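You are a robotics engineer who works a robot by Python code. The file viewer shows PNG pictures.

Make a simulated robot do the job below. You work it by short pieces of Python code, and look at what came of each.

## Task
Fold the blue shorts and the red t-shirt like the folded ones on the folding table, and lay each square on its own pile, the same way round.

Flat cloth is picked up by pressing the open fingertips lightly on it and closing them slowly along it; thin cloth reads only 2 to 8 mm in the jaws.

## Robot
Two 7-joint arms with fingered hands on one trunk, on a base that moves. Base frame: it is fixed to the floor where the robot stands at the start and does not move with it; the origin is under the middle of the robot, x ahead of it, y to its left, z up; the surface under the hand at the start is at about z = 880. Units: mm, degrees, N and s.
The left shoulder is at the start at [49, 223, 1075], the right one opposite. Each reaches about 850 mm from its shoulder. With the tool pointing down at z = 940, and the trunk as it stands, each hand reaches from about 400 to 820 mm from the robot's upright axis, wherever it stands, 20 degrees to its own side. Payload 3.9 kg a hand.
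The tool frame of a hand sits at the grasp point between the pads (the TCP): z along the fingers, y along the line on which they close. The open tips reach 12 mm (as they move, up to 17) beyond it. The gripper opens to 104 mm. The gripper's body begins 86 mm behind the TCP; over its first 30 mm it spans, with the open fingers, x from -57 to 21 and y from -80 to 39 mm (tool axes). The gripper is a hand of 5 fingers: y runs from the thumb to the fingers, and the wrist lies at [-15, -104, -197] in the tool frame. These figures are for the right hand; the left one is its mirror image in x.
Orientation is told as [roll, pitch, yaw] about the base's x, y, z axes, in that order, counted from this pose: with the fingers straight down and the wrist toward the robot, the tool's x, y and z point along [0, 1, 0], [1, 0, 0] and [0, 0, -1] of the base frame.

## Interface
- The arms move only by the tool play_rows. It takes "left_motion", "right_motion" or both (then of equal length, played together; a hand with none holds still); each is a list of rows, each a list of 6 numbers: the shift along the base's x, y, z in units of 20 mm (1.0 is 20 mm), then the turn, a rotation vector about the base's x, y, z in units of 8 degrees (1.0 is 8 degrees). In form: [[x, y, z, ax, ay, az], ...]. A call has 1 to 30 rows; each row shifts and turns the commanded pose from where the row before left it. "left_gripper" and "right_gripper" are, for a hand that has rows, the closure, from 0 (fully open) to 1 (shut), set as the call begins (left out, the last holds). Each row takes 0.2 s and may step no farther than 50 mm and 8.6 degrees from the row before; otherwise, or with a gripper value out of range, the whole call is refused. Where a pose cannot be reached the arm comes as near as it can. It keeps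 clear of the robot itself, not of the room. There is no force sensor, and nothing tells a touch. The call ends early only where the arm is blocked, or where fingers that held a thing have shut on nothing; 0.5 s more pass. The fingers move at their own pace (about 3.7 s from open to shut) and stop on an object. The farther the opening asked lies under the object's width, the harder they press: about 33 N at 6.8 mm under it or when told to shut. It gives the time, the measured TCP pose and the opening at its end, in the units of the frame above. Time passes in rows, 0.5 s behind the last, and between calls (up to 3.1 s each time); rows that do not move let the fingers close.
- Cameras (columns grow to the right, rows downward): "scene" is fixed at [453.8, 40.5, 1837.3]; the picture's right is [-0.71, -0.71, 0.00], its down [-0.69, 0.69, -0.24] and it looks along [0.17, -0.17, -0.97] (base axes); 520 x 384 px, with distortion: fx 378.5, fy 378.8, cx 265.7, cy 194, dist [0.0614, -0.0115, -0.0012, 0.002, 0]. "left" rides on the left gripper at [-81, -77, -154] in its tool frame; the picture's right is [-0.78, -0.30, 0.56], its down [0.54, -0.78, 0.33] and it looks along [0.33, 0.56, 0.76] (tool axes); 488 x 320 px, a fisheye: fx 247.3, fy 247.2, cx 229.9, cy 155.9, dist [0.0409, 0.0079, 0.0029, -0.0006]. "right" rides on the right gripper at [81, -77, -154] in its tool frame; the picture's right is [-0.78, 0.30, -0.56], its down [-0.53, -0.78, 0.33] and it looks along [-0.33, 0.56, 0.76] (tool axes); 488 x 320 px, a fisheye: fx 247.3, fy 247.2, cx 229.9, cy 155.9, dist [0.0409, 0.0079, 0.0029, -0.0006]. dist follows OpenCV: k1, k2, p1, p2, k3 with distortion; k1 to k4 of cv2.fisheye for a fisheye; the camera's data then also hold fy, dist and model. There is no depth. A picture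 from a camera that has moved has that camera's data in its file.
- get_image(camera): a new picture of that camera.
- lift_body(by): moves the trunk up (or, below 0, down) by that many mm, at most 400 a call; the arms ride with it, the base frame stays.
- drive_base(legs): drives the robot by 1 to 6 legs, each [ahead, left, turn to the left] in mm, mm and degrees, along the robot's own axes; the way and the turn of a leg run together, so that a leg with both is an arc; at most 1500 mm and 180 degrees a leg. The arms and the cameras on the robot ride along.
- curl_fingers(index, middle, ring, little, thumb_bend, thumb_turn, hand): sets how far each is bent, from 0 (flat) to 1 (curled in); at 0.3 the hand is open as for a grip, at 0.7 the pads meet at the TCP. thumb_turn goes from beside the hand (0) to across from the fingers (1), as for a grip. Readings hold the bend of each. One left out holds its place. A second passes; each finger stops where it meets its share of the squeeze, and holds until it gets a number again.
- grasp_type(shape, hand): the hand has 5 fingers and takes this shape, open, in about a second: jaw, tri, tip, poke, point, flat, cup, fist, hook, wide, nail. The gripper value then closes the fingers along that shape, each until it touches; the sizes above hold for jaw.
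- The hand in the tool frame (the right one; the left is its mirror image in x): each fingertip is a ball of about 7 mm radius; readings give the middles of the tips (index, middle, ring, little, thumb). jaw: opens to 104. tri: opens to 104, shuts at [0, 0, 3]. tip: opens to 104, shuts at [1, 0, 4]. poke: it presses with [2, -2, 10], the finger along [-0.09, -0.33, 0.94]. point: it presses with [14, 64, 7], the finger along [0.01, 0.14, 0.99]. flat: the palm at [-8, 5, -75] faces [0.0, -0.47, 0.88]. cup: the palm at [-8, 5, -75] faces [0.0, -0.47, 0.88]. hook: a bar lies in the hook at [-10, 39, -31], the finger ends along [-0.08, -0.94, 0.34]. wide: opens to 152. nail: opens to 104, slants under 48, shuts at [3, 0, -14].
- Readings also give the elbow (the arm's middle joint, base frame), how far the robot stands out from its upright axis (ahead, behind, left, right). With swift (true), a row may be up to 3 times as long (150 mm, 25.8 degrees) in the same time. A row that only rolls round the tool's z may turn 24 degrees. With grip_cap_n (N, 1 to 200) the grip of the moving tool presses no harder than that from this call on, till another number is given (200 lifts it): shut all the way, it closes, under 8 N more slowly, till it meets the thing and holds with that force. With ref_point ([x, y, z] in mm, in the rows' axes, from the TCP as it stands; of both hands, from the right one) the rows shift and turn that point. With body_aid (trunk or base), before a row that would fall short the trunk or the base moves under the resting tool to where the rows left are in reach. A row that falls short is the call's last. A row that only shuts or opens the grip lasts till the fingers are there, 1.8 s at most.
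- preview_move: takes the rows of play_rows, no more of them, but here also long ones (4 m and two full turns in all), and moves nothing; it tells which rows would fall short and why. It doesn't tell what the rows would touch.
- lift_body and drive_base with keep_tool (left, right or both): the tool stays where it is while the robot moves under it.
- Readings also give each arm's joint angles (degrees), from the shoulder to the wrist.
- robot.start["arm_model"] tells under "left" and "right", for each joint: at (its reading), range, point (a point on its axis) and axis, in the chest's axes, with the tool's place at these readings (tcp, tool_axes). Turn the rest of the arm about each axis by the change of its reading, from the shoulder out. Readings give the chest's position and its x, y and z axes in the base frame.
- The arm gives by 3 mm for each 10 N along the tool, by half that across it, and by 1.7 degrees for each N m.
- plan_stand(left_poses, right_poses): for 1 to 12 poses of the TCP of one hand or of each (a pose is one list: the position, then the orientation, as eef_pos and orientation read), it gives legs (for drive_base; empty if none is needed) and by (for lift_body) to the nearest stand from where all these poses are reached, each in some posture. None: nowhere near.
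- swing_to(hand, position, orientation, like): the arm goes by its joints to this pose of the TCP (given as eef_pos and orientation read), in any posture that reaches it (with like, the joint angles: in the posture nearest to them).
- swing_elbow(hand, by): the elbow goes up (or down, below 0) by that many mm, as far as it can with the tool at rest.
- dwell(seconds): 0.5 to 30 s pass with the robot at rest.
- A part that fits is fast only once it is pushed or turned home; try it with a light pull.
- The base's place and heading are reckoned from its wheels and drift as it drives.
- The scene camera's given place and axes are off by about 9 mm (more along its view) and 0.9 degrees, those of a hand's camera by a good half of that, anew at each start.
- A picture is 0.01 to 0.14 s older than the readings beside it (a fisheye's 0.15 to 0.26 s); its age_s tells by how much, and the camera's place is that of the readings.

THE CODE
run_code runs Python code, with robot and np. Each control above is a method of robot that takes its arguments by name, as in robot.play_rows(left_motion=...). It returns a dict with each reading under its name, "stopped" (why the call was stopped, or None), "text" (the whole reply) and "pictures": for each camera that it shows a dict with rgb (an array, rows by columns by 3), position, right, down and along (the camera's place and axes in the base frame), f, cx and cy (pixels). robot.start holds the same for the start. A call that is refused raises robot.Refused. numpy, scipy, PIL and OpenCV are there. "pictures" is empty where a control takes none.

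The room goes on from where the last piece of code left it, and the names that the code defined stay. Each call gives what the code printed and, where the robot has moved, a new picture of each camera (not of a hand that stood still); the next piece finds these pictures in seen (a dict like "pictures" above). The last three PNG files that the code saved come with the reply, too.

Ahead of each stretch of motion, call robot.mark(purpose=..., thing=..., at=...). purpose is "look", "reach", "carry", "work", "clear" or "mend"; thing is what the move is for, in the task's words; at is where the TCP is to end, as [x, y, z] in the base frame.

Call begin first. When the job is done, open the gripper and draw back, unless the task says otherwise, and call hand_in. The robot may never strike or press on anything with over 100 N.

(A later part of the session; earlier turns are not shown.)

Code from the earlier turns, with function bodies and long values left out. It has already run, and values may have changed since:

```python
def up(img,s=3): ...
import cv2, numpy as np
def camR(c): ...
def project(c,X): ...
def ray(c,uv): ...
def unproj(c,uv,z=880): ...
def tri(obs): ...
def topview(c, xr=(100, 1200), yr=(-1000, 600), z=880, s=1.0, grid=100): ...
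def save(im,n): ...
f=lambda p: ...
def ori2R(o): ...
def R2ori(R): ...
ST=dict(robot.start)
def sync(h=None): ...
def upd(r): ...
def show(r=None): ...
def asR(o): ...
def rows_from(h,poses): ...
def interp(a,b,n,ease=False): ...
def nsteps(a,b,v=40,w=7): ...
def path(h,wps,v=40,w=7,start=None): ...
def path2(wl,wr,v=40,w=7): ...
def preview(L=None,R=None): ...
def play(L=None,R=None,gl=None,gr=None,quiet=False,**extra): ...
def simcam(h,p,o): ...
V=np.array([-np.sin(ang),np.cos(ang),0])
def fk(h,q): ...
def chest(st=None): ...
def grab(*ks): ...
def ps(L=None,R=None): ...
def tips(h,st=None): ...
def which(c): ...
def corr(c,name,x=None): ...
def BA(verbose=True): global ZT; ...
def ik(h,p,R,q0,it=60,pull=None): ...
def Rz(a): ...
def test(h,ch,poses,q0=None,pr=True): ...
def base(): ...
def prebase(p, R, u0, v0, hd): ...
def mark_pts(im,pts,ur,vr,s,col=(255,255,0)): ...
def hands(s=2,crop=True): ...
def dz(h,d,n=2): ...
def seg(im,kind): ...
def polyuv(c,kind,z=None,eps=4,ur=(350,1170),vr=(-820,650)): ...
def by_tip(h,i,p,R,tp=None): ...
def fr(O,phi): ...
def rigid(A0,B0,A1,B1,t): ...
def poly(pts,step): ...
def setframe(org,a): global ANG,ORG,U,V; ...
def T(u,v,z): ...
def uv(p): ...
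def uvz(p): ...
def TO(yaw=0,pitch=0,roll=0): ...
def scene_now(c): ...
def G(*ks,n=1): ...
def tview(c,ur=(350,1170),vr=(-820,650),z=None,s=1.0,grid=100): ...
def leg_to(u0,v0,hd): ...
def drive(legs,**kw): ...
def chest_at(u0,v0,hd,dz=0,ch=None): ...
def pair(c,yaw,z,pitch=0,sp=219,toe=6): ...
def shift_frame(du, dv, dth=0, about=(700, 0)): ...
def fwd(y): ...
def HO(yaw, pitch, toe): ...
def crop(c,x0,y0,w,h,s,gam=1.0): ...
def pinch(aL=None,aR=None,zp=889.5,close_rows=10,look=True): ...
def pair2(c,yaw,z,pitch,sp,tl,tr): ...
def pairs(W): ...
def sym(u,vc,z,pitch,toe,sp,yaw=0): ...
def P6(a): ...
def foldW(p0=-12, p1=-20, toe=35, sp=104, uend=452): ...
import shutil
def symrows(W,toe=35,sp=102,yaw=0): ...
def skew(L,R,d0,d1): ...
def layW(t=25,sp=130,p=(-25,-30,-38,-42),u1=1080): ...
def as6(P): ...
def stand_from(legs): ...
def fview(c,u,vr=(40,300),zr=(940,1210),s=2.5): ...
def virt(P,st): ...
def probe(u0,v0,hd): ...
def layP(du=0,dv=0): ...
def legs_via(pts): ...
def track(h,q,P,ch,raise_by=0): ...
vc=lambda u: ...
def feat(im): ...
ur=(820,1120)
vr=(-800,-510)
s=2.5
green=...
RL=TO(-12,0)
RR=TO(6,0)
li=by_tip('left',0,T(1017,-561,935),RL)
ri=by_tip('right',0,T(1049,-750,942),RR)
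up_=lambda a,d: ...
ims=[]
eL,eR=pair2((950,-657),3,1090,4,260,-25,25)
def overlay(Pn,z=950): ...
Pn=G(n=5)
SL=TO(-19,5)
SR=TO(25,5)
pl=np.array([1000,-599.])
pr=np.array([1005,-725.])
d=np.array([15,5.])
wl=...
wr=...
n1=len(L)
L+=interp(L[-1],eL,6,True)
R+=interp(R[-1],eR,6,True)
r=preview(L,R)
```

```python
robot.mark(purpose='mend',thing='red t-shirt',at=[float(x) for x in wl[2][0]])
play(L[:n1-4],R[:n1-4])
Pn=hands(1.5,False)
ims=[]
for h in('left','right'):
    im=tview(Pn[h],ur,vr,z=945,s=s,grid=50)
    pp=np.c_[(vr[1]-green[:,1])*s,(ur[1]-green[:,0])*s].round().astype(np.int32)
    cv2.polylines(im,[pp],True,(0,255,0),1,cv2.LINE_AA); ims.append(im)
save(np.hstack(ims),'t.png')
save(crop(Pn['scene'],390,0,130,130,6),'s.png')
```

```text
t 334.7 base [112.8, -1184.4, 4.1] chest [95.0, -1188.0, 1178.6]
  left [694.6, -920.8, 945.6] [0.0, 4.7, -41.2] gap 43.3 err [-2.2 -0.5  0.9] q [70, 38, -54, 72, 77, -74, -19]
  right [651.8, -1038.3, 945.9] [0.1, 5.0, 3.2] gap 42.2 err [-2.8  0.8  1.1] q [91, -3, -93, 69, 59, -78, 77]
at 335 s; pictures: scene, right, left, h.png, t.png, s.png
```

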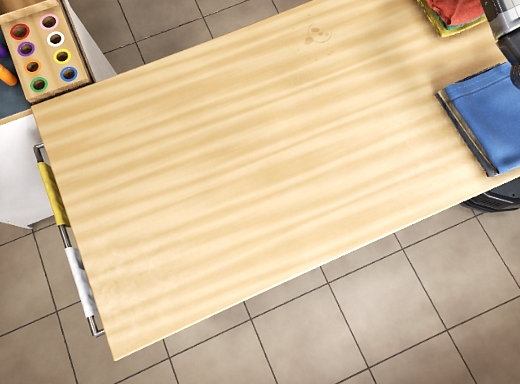

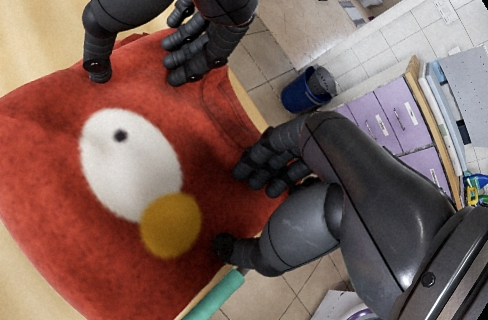

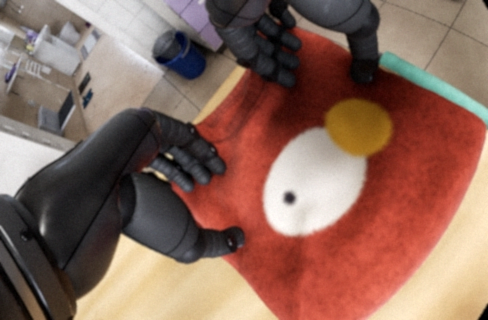

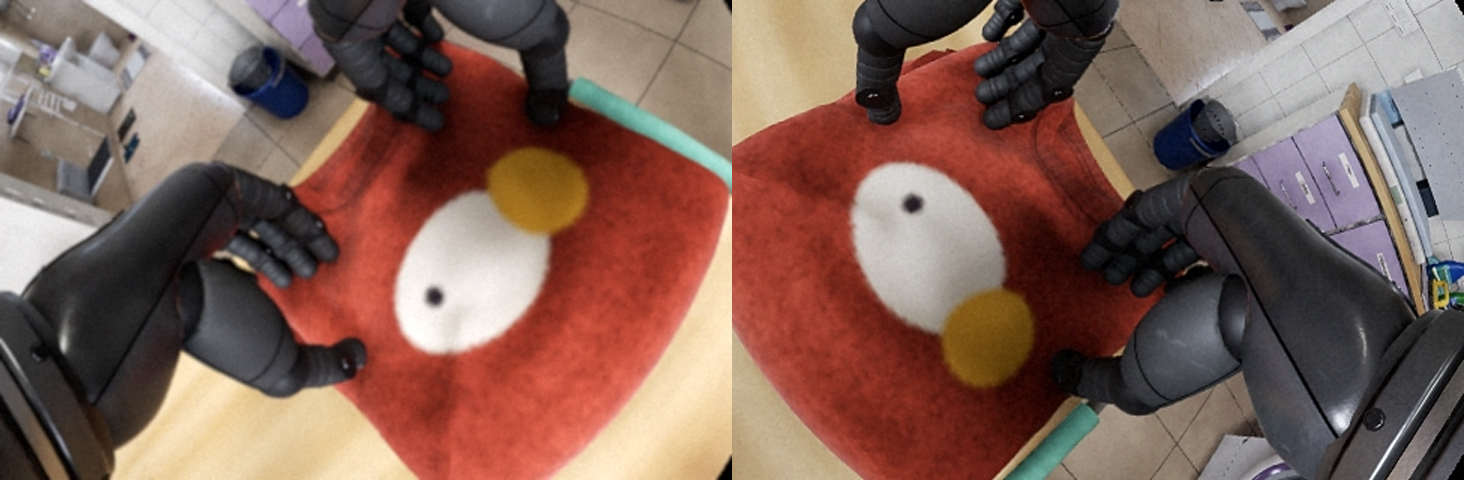

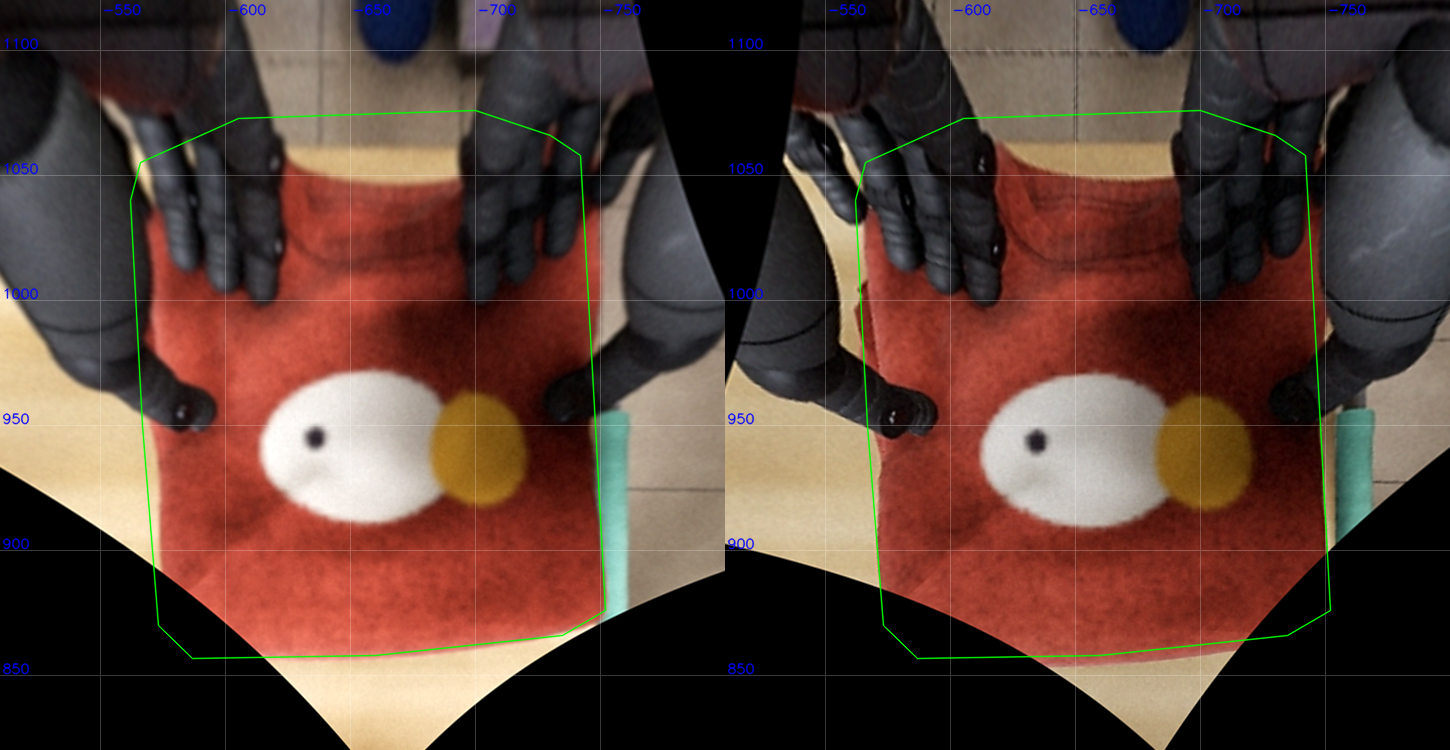

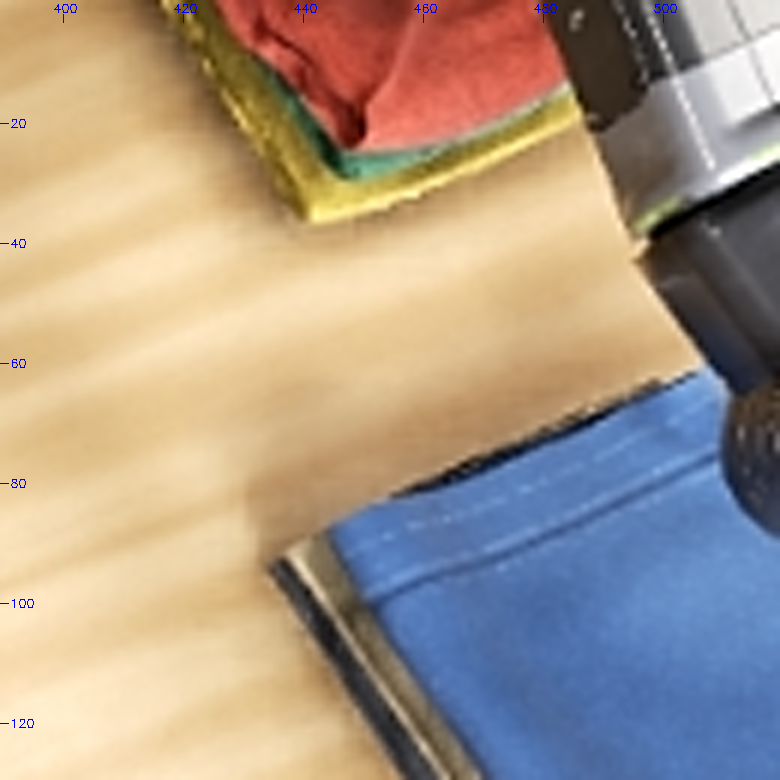

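```python
eL,eR=pair2((900,-660),3,1130,8,280,-25,25)
robot.mark(purpose='clear',thing='red t-shirt',at=[float(x) for x in eL[0]])
L,R=path2([wl[3]],[wr[3]])
L+=interp(L[-1],eL,7,True); R+=interp(R[-1],eR,7,True)
r=preview(L,R)
if 'every row is in reach' in r['text']:
    play(L[:3],R[:3],quiet=True)
    play(L[3:],R[3:],gl=0.0,gr=0.0)
Pn=G(n=5); overlay(Pn,948)
save(np.hstack([up(Pn['left']['rgb'],1.5),up(Pn['right']['rgb'],1.5)]),'h.png')
save(crop(Pn['scene'],380,0,140,200,5),'s.png')
```

```text
every row is in reach
left fingertips at the last pose, as now bent (base frame): [[654.0, -840.0, 1123.0], [666.0, -828.0, 1122.0], [679.0, -817.0, 1125.0], [692.0, -809.0, 1135.0], [616.0, -795.0, 1130.0]]
right fingertips at the last pose, as now bent (base frame): [[574.0, -1071.0, 1123.0], [576.0, -1088.0, 1122.0], [578.0, -1105.0, 1125.0], [584.0, -1119.0, 1136.0], [517.0, -1083.0, 1131.0]]
t 338.6 base [112.8, -1184.4, 4.1] chest [95.3, -1187.8, 1179.5]
  left [638.5, -815.8, 1130.1] [-3.6, 7.1, -44.3] gap 98.0 err [-1.7  0.1  0.1] q [89, 45, -49, 64, 88, -100, -28]
  right [547.0, -1080.4, 1130.6] [3.4, 7.0, 6.1] gap 101.1 err [-2.   0.2  0.6] q [107, 8, -78, 94, 76, -97, 83]
left rect centre 958 -656 size 209 195 ang 88.5 centroid 958 -657 area 35834.5
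right rect centre 957 -660 size 214 193 ang 88.5 centroid 958 -660 area 36087.0
at 339 s; pictures: scene, right, left, t.png, h.png, s.png
```

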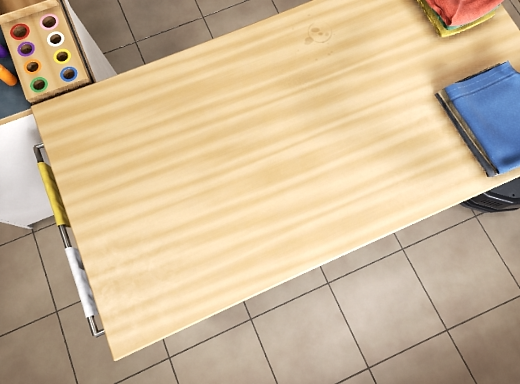

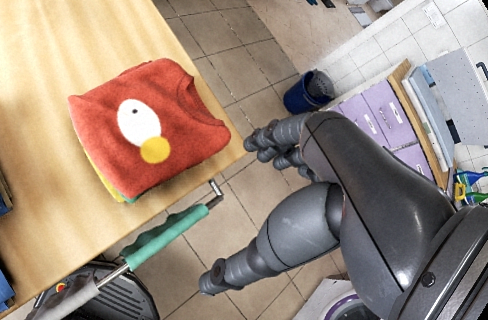

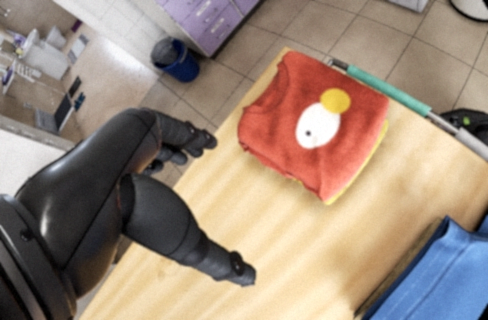

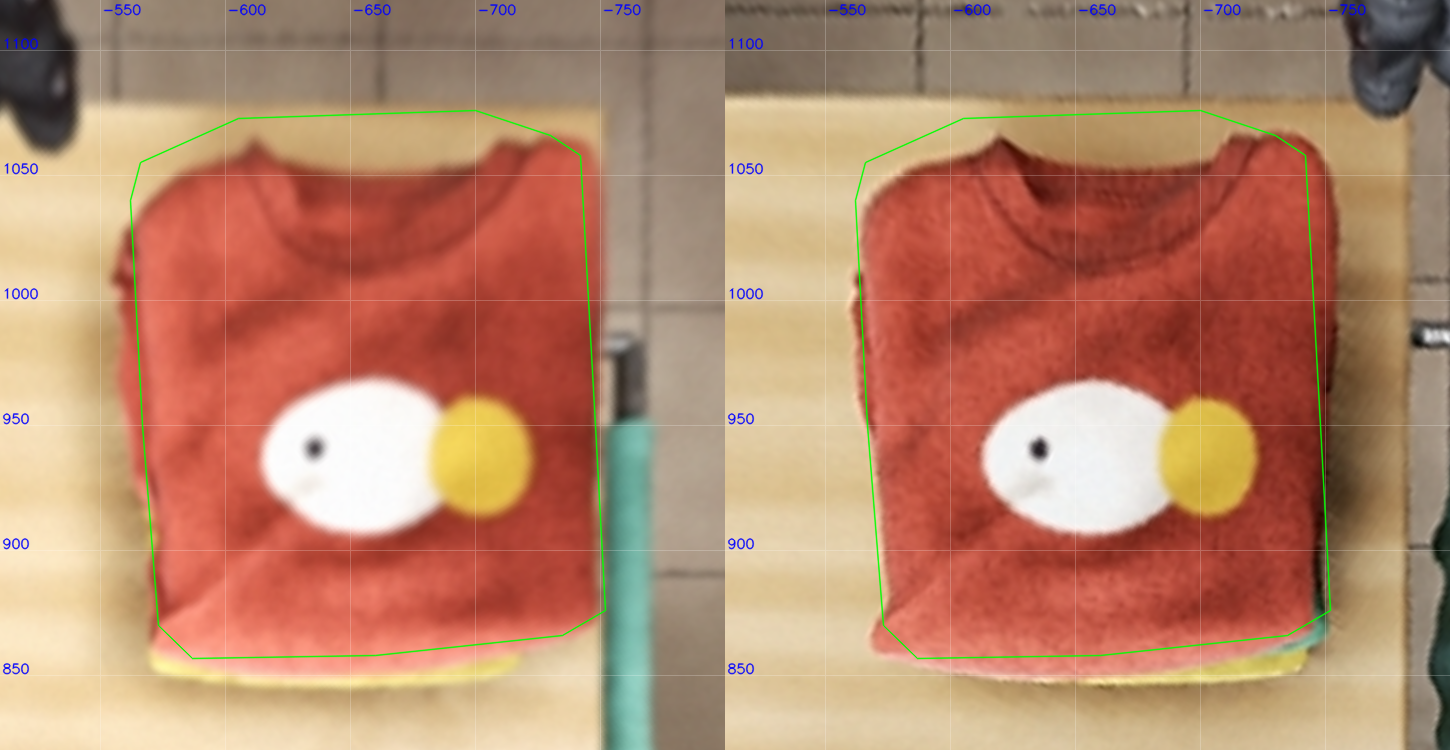

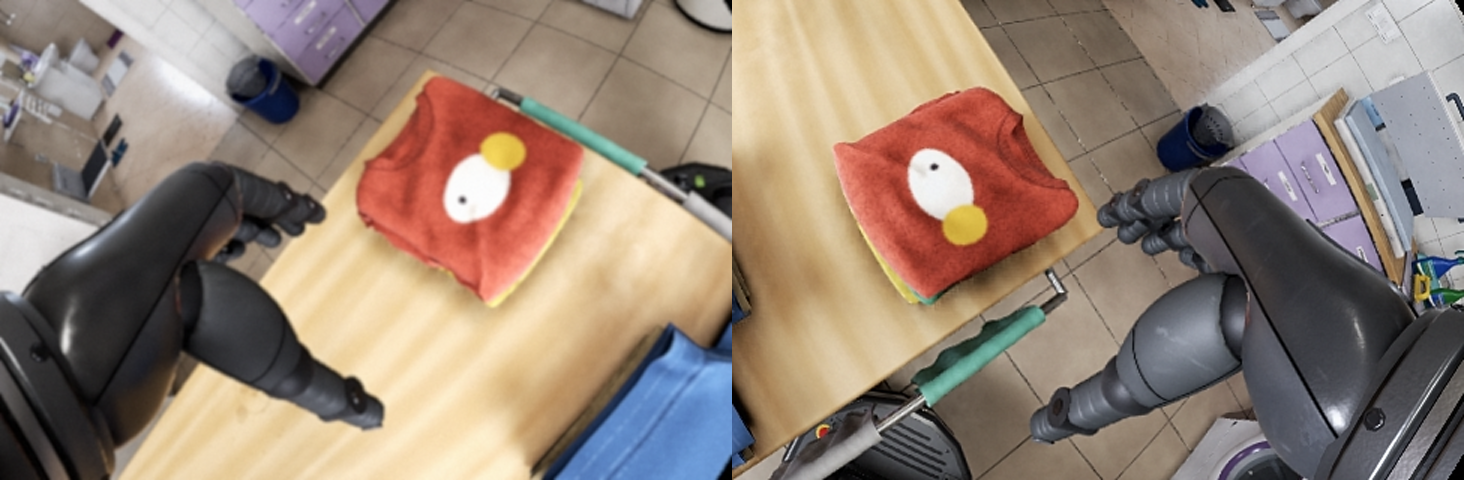

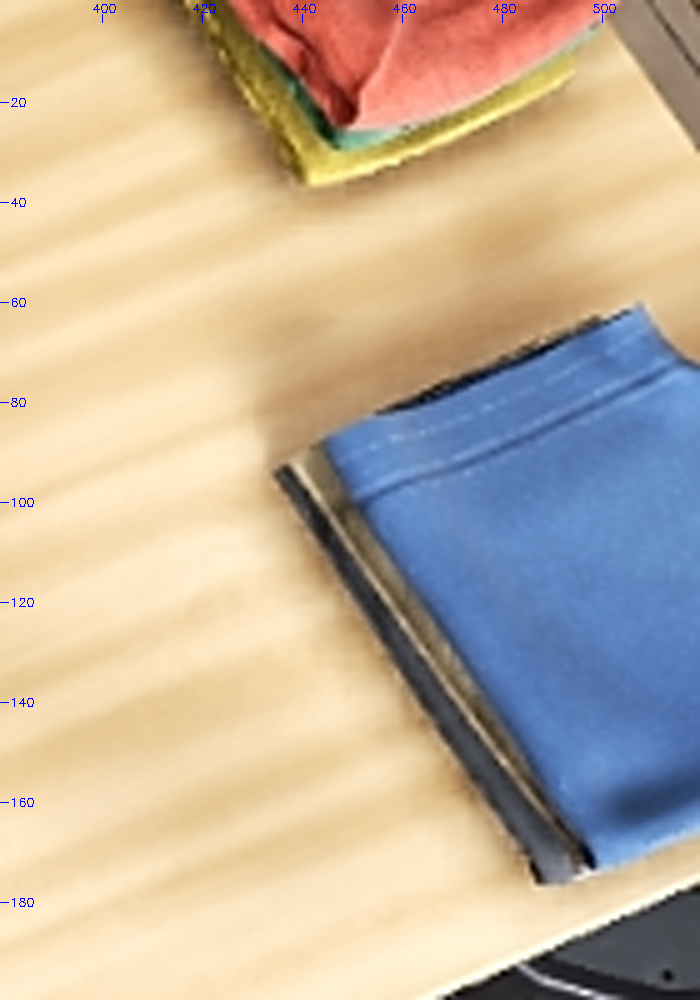

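Request:
hand_in()

```text
Handed in.
```

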